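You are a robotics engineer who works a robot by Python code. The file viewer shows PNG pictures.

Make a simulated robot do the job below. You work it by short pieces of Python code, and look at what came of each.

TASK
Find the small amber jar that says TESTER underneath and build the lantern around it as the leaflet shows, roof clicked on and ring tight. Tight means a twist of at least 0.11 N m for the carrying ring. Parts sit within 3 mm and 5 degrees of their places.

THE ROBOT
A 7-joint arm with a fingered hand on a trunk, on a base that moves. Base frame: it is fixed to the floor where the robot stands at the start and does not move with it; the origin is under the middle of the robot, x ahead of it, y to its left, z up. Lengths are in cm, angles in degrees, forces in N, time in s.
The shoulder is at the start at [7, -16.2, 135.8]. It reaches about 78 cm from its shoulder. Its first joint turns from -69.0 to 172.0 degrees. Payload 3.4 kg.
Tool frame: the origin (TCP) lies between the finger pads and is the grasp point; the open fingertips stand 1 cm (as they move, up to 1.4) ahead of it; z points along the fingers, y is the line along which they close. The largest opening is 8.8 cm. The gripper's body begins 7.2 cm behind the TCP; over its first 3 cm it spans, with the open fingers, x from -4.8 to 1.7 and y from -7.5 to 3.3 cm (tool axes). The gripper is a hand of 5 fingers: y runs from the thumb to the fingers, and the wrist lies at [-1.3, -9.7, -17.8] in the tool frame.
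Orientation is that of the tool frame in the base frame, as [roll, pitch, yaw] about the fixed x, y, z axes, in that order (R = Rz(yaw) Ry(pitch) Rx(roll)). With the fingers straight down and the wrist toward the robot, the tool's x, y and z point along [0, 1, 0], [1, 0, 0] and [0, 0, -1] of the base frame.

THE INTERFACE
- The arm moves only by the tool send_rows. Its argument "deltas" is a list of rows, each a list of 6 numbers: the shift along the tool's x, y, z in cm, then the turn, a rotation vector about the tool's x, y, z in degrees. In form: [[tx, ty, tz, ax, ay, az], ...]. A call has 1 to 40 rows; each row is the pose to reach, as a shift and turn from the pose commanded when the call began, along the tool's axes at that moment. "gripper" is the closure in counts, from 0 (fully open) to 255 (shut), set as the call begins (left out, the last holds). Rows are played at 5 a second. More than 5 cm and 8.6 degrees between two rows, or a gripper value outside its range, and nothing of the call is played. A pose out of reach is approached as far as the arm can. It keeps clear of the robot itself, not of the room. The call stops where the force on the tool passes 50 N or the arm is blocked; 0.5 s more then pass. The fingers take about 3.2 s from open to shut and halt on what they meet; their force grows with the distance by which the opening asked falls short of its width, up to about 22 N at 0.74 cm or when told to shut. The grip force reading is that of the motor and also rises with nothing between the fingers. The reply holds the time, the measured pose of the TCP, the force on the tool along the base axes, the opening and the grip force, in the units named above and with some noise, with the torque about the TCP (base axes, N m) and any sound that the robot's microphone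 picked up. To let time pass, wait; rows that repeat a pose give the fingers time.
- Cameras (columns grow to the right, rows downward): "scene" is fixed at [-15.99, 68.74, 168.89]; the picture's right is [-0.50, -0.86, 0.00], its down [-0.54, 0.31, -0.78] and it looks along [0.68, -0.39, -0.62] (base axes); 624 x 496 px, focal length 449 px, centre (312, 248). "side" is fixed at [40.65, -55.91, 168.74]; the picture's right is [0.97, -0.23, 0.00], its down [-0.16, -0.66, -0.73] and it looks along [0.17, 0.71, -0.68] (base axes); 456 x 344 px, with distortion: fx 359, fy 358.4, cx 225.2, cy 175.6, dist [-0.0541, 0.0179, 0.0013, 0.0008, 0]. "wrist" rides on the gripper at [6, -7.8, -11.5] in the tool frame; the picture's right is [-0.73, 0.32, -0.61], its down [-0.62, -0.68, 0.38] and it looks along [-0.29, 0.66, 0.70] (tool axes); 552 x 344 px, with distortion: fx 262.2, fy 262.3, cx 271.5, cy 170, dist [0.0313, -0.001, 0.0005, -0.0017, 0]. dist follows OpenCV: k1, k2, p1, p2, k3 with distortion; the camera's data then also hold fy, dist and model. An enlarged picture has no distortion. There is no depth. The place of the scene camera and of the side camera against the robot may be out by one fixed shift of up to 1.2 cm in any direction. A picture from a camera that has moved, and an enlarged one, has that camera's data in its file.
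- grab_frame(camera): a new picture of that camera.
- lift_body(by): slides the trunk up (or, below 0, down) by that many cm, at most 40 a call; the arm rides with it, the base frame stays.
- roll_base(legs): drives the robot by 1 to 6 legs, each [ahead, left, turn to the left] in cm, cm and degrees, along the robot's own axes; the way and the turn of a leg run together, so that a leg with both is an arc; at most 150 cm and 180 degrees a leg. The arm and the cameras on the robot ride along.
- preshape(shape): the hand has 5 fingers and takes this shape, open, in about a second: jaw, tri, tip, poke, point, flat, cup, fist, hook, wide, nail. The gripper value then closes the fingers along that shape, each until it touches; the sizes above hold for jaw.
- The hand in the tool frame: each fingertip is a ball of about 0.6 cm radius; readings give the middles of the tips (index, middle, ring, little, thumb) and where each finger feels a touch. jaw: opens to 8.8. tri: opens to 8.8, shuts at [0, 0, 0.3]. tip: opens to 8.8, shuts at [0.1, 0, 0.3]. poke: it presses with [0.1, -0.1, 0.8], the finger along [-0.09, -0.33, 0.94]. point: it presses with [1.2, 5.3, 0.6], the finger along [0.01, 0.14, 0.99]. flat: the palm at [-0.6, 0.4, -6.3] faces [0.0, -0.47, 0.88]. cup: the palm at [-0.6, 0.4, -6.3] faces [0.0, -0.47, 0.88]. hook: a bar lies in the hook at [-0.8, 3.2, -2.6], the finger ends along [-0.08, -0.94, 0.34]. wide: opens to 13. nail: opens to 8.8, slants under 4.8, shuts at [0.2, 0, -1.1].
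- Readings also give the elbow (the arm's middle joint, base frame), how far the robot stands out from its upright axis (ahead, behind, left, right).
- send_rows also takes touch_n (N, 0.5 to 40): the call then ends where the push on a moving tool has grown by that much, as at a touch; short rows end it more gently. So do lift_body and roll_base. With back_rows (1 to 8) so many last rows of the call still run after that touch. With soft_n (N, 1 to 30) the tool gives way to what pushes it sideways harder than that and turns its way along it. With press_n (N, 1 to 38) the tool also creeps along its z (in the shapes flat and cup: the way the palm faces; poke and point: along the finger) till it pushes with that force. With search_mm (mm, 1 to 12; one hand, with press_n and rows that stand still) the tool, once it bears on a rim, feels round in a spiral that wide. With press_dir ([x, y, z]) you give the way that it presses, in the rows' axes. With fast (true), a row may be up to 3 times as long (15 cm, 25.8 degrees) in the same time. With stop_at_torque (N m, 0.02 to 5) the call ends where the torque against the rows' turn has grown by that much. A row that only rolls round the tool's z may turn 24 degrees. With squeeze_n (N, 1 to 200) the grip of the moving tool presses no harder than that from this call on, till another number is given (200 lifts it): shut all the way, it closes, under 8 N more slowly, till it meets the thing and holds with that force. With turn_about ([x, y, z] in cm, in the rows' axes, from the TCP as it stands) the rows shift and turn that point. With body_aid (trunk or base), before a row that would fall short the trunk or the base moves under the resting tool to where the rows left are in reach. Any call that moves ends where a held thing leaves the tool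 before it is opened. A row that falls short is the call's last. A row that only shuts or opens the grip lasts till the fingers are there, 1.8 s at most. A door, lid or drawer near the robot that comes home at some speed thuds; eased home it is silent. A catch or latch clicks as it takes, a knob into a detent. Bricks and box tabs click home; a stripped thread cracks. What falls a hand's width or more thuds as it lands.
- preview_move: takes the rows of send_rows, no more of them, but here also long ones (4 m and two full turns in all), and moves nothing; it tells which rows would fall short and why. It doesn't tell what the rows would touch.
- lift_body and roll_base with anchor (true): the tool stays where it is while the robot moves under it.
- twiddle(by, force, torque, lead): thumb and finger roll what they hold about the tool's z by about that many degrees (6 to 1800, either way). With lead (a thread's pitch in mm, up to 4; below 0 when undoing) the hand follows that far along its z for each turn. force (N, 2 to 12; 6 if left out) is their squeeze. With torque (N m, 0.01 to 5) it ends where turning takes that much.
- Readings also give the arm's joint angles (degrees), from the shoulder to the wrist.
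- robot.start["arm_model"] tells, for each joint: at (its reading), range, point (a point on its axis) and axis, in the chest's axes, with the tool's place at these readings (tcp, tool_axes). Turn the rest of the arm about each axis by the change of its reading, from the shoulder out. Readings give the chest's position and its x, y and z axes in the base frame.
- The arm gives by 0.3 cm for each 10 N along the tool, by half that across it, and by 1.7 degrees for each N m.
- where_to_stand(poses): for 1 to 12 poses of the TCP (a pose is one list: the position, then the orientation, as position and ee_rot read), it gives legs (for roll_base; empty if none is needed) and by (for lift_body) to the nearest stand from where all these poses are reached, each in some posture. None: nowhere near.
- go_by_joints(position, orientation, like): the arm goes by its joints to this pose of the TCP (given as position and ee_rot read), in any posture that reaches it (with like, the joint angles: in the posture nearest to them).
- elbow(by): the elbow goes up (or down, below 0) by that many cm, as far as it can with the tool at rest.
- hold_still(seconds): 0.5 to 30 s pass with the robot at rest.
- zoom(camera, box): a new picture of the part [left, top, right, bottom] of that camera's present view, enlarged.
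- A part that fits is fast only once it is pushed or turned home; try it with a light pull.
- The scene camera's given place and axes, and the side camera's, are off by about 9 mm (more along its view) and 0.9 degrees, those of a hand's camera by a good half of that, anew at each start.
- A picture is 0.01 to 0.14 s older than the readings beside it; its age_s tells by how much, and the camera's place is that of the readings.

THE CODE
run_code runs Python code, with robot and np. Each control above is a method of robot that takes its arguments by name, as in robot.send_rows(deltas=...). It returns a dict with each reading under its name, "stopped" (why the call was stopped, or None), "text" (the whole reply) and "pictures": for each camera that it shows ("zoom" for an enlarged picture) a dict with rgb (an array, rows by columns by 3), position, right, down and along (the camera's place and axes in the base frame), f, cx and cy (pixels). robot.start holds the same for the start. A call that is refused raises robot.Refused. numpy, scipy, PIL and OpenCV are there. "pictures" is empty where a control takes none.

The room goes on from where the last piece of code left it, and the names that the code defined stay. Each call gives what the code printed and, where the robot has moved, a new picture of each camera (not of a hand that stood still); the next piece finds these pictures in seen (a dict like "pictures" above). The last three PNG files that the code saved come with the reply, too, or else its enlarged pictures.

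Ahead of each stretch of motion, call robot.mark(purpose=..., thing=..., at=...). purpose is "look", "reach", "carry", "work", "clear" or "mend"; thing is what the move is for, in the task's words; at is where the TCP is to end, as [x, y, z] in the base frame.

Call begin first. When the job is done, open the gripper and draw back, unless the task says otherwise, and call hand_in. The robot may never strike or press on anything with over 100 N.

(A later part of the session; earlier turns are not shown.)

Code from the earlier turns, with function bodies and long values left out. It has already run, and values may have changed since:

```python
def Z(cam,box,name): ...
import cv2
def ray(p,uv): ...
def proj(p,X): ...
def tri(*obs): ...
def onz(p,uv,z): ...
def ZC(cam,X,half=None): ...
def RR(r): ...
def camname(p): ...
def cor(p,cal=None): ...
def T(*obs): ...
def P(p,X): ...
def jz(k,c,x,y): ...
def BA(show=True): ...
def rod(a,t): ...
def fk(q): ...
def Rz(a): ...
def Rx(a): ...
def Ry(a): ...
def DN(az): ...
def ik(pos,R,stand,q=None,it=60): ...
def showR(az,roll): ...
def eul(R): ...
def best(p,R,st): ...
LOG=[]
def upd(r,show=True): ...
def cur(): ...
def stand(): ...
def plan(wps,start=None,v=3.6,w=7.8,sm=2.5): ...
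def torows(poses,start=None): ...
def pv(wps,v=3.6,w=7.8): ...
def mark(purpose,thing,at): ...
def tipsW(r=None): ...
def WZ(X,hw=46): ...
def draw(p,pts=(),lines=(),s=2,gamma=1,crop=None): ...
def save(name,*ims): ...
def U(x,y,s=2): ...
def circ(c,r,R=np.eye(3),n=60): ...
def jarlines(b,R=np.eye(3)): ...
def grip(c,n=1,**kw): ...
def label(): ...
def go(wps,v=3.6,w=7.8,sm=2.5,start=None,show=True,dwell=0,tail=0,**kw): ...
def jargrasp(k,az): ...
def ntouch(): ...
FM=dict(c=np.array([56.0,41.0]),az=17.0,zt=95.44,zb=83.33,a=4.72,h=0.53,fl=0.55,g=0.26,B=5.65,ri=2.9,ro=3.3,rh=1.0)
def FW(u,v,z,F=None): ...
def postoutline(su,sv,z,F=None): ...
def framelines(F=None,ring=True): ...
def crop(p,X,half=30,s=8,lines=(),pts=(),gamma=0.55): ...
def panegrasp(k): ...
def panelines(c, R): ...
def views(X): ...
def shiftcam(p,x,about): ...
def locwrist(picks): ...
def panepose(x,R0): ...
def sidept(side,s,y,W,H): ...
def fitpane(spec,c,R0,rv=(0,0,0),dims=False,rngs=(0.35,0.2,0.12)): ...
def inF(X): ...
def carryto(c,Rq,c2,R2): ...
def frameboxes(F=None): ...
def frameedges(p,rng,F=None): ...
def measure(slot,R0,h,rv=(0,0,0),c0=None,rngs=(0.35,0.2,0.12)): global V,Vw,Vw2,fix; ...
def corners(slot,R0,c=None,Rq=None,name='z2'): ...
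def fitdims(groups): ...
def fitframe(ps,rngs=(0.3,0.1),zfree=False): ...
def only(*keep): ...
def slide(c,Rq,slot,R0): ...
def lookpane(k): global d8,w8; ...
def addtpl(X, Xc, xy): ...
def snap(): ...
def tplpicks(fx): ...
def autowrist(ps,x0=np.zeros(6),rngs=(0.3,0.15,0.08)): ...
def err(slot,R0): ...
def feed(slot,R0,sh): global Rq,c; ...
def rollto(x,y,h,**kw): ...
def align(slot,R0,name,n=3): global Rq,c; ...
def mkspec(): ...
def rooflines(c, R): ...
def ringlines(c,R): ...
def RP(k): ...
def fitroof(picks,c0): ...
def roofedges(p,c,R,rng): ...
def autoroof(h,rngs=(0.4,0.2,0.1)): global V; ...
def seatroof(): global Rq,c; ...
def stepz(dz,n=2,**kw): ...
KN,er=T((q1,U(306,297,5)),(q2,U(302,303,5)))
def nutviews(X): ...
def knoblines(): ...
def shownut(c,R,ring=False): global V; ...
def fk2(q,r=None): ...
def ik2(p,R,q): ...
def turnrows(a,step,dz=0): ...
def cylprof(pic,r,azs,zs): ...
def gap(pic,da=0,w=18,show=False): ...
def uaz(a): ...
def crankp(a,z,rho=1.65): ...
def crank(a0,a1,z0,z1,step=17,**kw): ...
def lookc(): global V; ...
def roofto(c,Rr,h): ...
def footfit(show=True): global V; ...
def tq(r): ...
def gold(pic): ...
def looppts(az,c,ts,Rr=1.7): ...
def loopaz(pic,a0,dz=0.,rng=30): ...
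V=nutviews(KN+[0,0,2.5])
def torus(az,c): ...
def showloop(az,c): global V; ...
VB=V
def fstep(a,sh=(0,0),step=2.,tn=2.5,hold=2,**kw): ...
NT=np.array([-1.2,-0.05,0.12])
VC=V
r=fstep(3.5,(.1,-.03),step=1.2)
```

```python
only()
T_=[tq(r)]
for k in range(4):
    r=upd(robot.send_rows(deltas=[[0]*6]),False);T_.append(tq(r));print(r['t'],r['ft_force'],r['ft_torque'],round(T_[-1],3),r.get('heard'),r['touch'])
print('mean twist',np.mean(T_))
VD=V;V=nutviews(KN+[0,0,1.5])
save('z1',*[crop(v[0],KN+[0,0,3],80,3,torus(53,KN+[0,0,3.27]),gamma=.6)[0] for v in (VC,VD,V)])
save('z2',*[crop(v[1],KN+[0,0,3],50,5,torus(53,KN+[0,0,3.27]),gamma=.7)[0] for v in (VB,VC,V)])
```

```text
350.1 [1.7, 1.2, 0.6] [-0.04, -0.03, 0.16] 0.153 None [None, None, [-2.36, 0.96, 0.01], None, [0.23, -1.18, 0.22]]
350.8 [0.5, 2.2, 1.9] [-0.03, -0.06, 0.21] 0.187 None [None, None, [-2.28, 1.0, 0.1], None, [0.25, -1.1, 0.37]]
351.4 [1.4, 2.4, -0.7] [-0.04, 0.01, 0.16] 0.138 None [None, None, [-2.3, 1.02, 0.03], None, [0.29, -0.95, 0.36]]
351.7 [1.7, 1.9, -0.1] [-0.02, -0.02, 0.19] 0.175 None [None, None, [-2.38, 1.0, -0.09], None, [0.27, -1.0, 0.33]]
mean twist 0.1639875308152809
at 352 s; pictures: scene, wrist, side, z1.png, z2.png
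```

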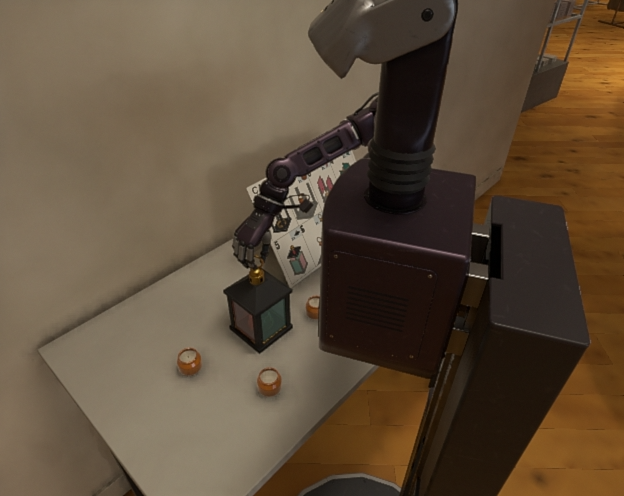

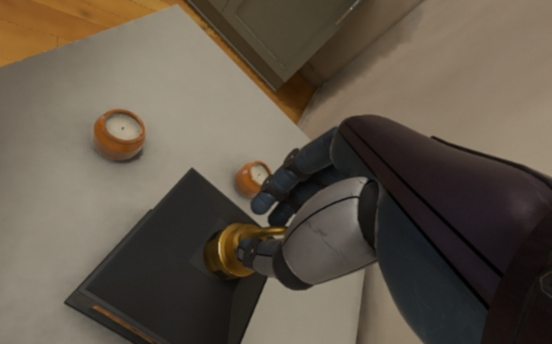

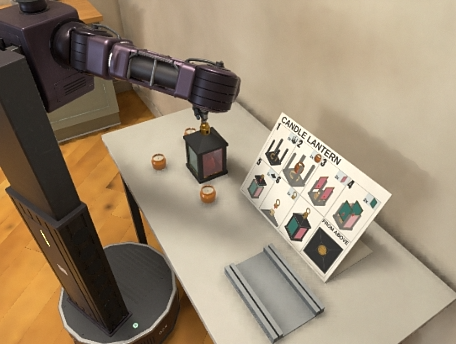

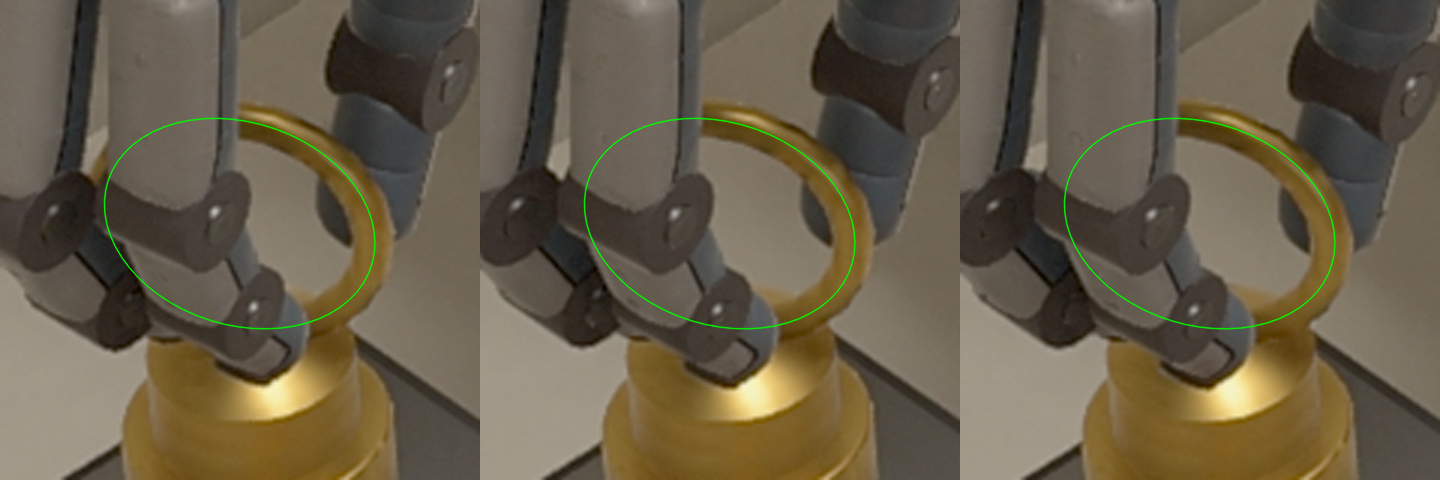

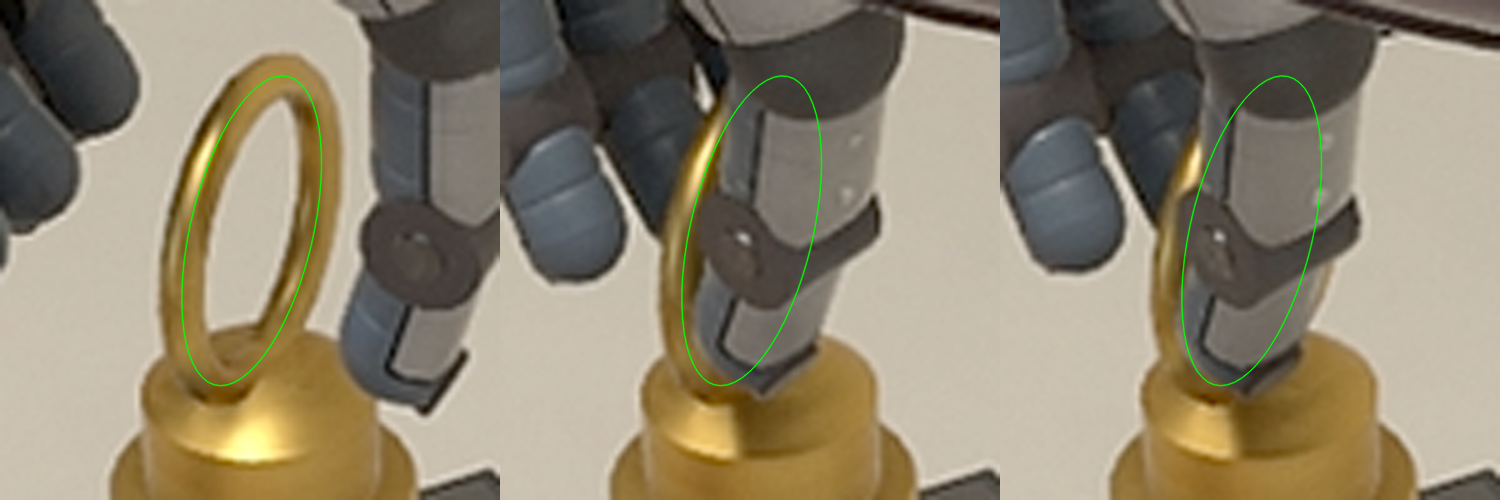

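```python
only()
p,R=cur();pe=np.array([48.,35.,116.])
pv([(p+[0,0,5],DN(117)),(pe,DN(112))])
mark('clear','carrying ring',pe)
r=upd(robot.send_rows(deltas=[[-.1*s,.06*s,0,0,0,-7*s] for s in(.25,.6,1)],turn_about=[float(v) for v in NT]))
if not r.get('heard'):
    p,R=cur()
    r=go([(p+[0,0,4.5],R,1.5),(pe,DN(112),3.)],dwell=1,gripper=0,squeeze_n=200)
x=autoroof(-0.72)
C1=np.array([*FM['c'],88.]);ps=[ZC('scene',C1),ZC('side',C1)];F2=fitframe(ps)
V=[ZC('scene',KN+[0,0,2]),ZC('side',KN+[0,0,2])];print(gap(V[1]),gap(V[0],-10));L=torus(53,KN+[0,0,3.27])
save('z2',crop(V[0],KN+[0,0,2],100,4,L,gamma=.7)[0],crop(V[1],KN+[0,0,2],80,5,L,gamma=.7)[0])
a=ZC('scene',np.array([*FM['c'],92.]),half=105);b=ZC('side',np.array([*FM['c'],92.]),half=70)
save('z3',draw(a,s=1,gamma=.6),cv2.resize(draw(b,s=2,gamma=.7),(657,496)))
```

```text
7 rows: every row is in reach
fingertips at the last pose, as now bent (base frame): [[46.9, 36.0, 115.7], [48.2, 36.5, 115.7], [49.6, 37.1, 116.0], [50.7, 37.7, 117.0], [48.4, 33.7, 115.7]]
t: 352.8
position: [55.1, 40.47, 104.33]
ee_rot: [179.7, -0.1, -152.5]
ft_force: [2.2, 2.1, 0.6]
ft_torque: [0.0, -0.01, 0.14]
opening: 1.36
finger_force: 0.1
shape: jaw
fingertips: [[0.54, 1.24, 0.23], [-0.86, 1.29, 0.29], [-2.19, 1.2, -0.04], [-3.57, 1.48, -1.02], [0.05, -1.21, 0.14]]
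touch: [-, -, [-2.26, 0.86, 0.05], -, [0.35, -0.84, 0.19]]
joint angles: [68.6, 83.4, -94.7, 117.2, 109.0, -42.9, -58.8]
elbow: [52.97, 9.5, 132.54]
joints allow a turn about the tool's z of: [20.0, -180.0]
chest position: [12.7, 35.4, 135.04]
--
t: 356.4
position: [47.84, 35.1, 116.11]
ee_rot: [-179.6, 0.3, -157.6]
ft_force: [-0.4, 0.1, 0.2]
ft_torque: [0.04, 0.02, -0.01]
opening: 8.48
finger_force: 0.0
shape: jaw
fingertips: [[0.47, 4.78, 0.31], [-0.92, 5.03, 0.25], [-2.26, 4.99, 0.06], [-3.57, 4.79, -1.6], [0.08, -5.02, 0.09]]
joint angles: [80.7, 105.7, -85.3, 143.0, 110.9, -55.8, -40.9]
elbow: [44.8, 1.99, 136.12]
joints allow a turn about the tool's z of: [0.0, -50.0]
chest position: [12.63, 35.35, 135.12]
--
roof [-0.02 -0.03 -0.71] [ 0.42 -0.44 -0.39] 169 0.016152280820608454
frame moved [ 0.    0.01 -0.06 -0.  ] n 102 med 0.006564983224364083
(np.float64(0.08), np.float64(1.175)) (np.float64(0.075), np.float64(1.17))
at 356 s; pictures: scene, wrist, side, z1.png, z2.png, z3.png
```

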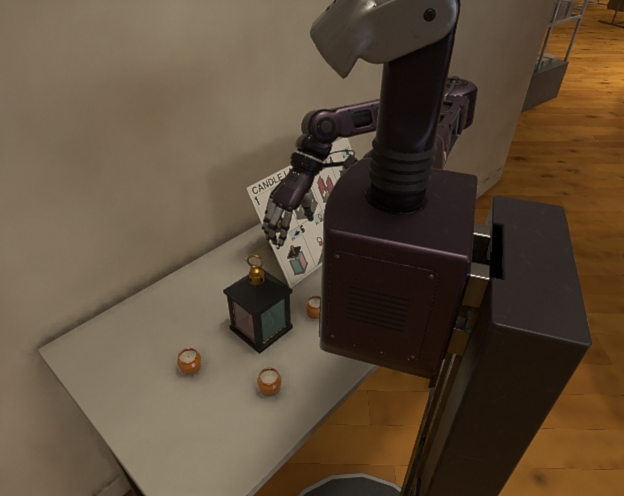

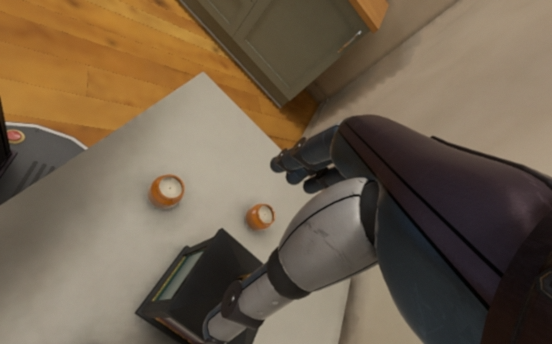

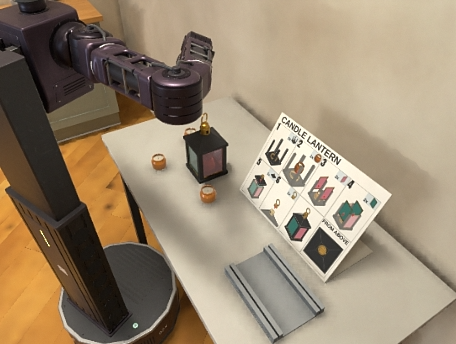

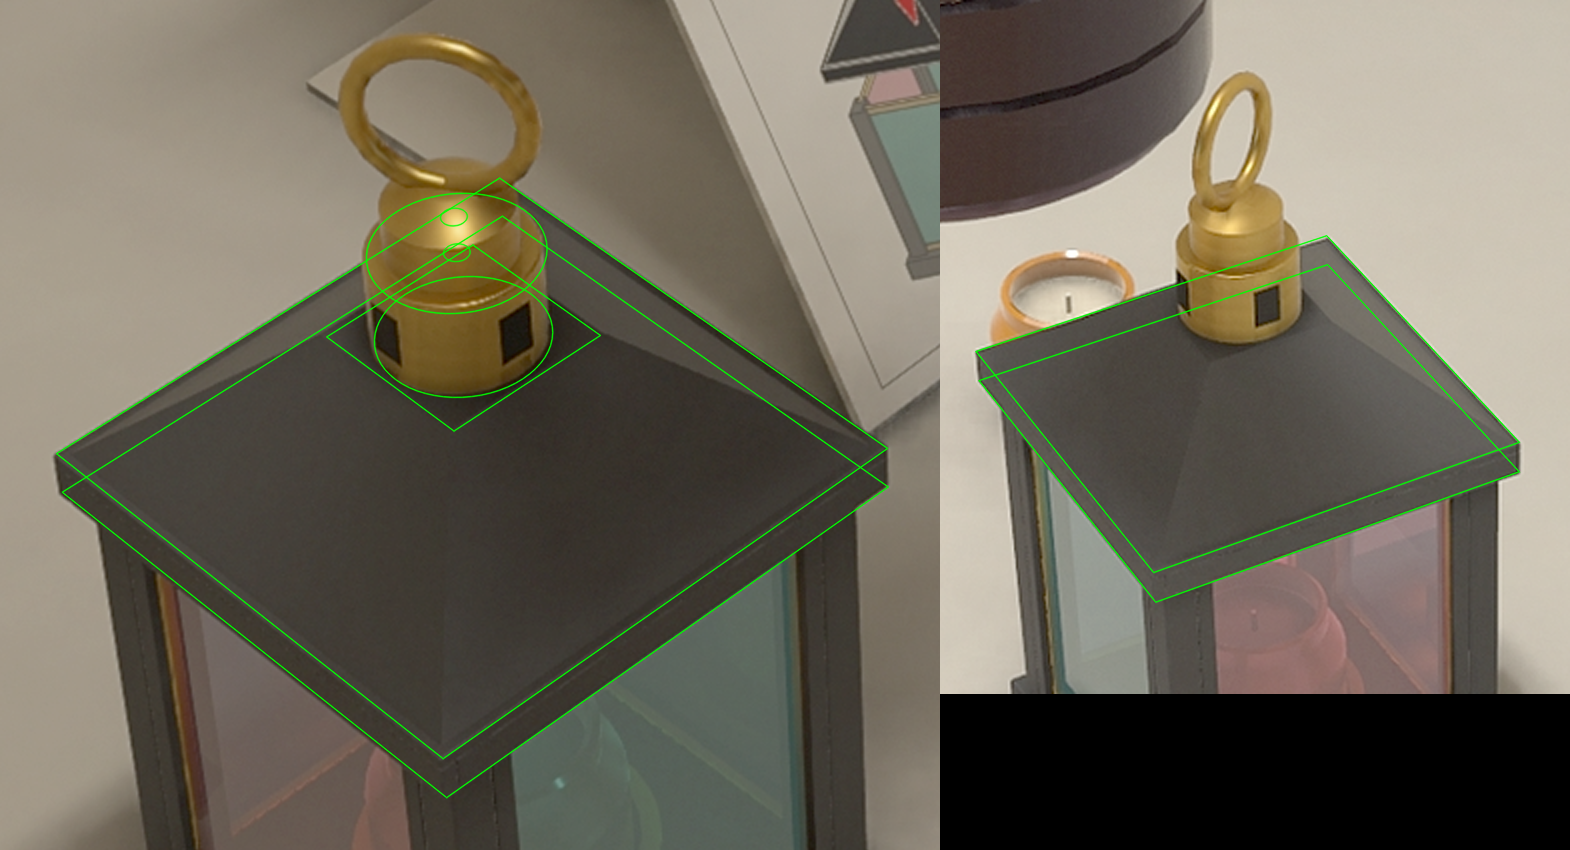

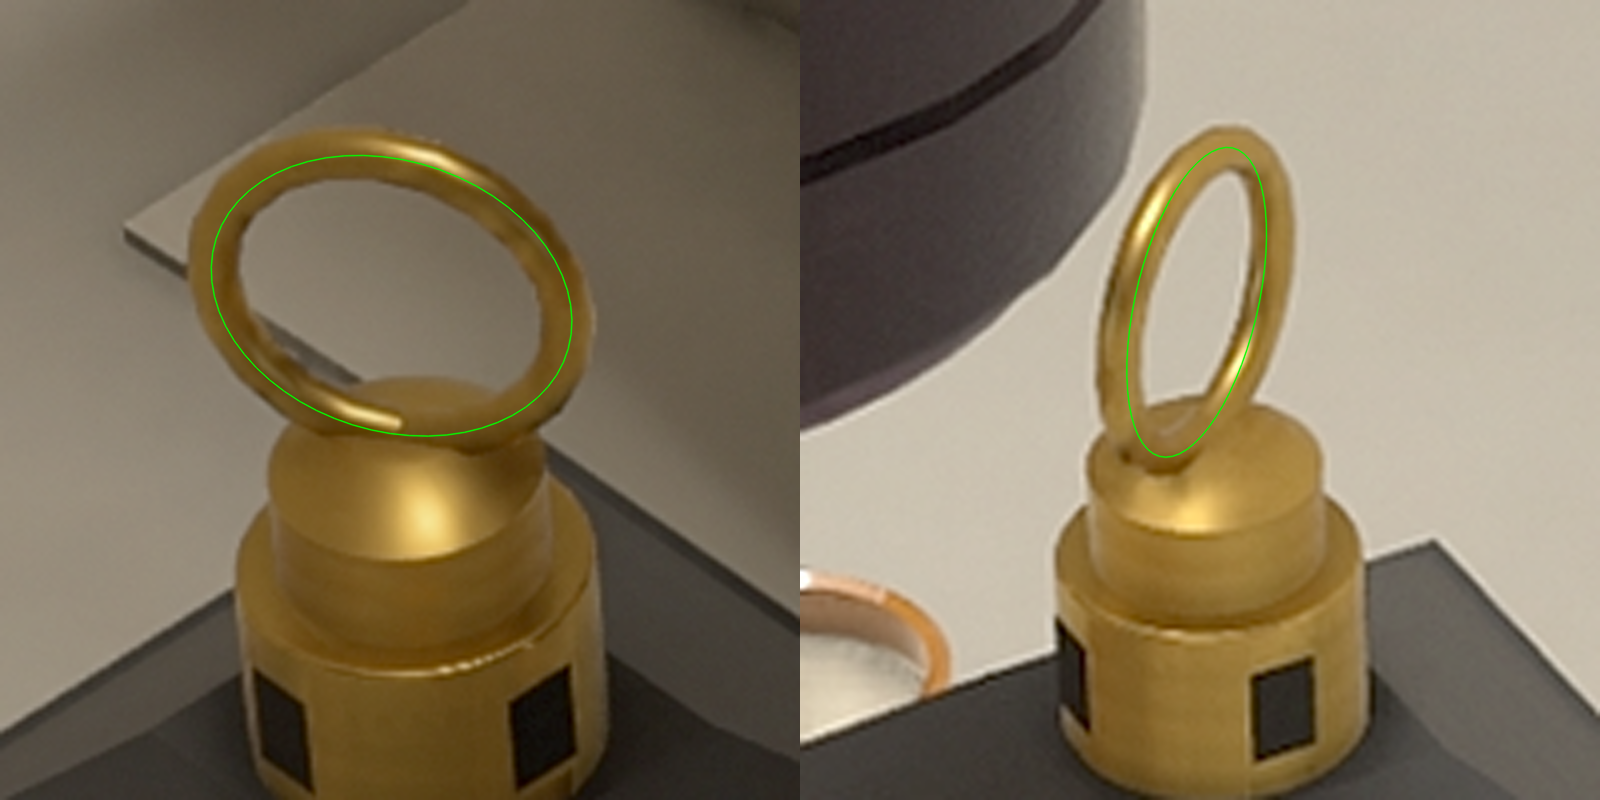

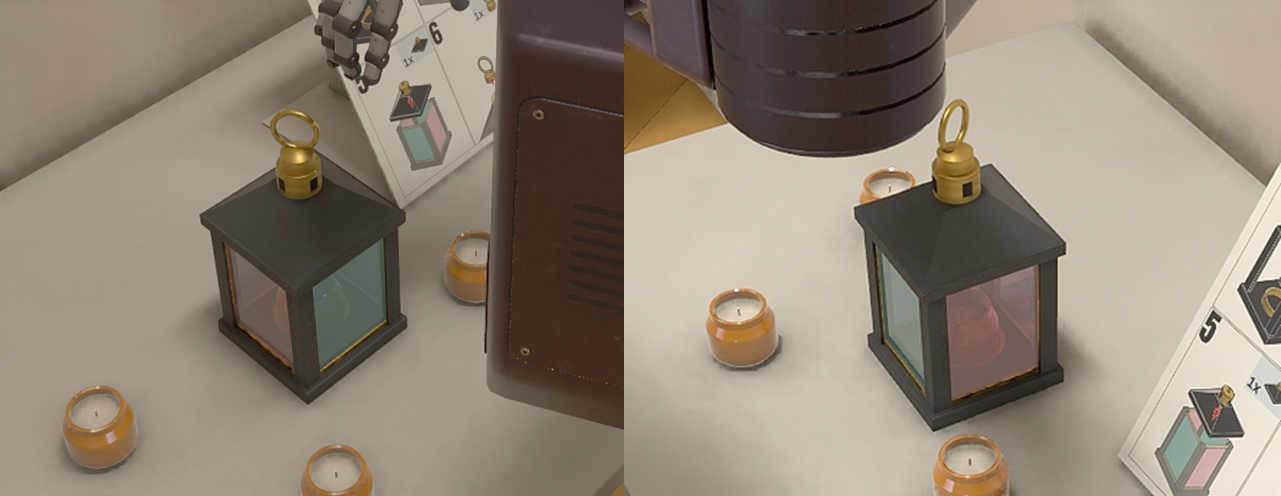

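```python
only()
print([(q['t'],q.get('heard')) for q in LOG if q.get('heard')])
print('largest force read',max(np.linalg.norm(q['ft_force']) for q in LOG))
a=ZC('scene',np.array([*FM['c'],88.]));b=ZC('side',np.array([*FM['c'],88.]))
save('z1',draw(a,s=2,gamma=.5));save('z2',draw(b,s=3,gamma=.6))
```

```text
[(215.7, 'snap'), (217.2, 'pop'), (227.6, 'snap'), (283.6, 'pop'), (287.5, 'snap'), (296.6, 'pop'), (305.7, 'snap'), (319.6, 'pop'), (326.4, 'snap'), (330.0, 'pop'), (338.0, 'snap')]
largest force read 20.556264252047352
at 356 s; pictures: z1.png, z2.png
```

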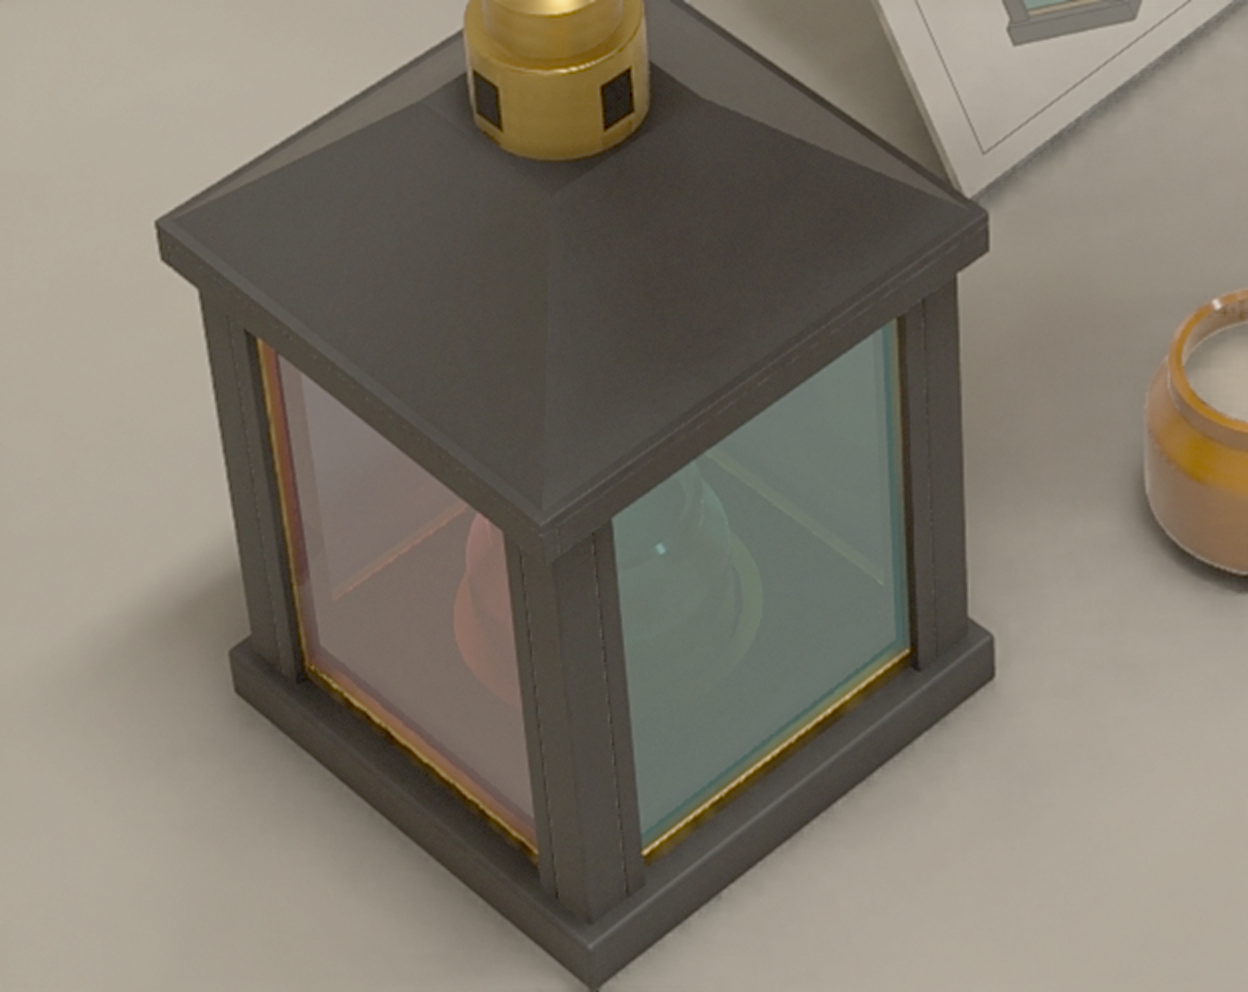

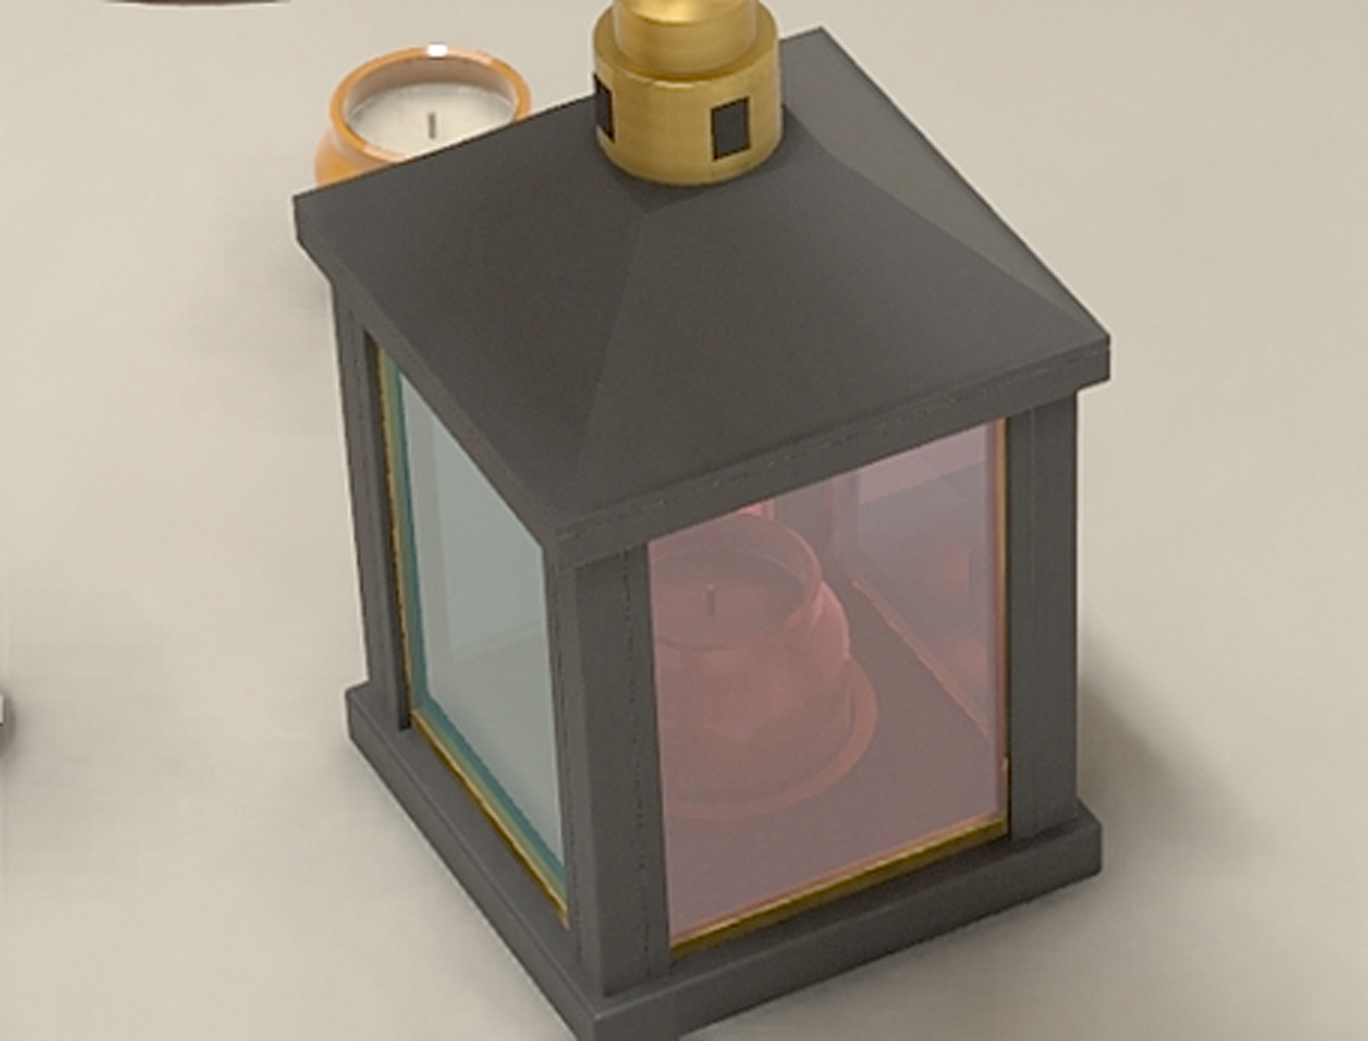

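Request:
hand_in()

```text
Handed in.
```

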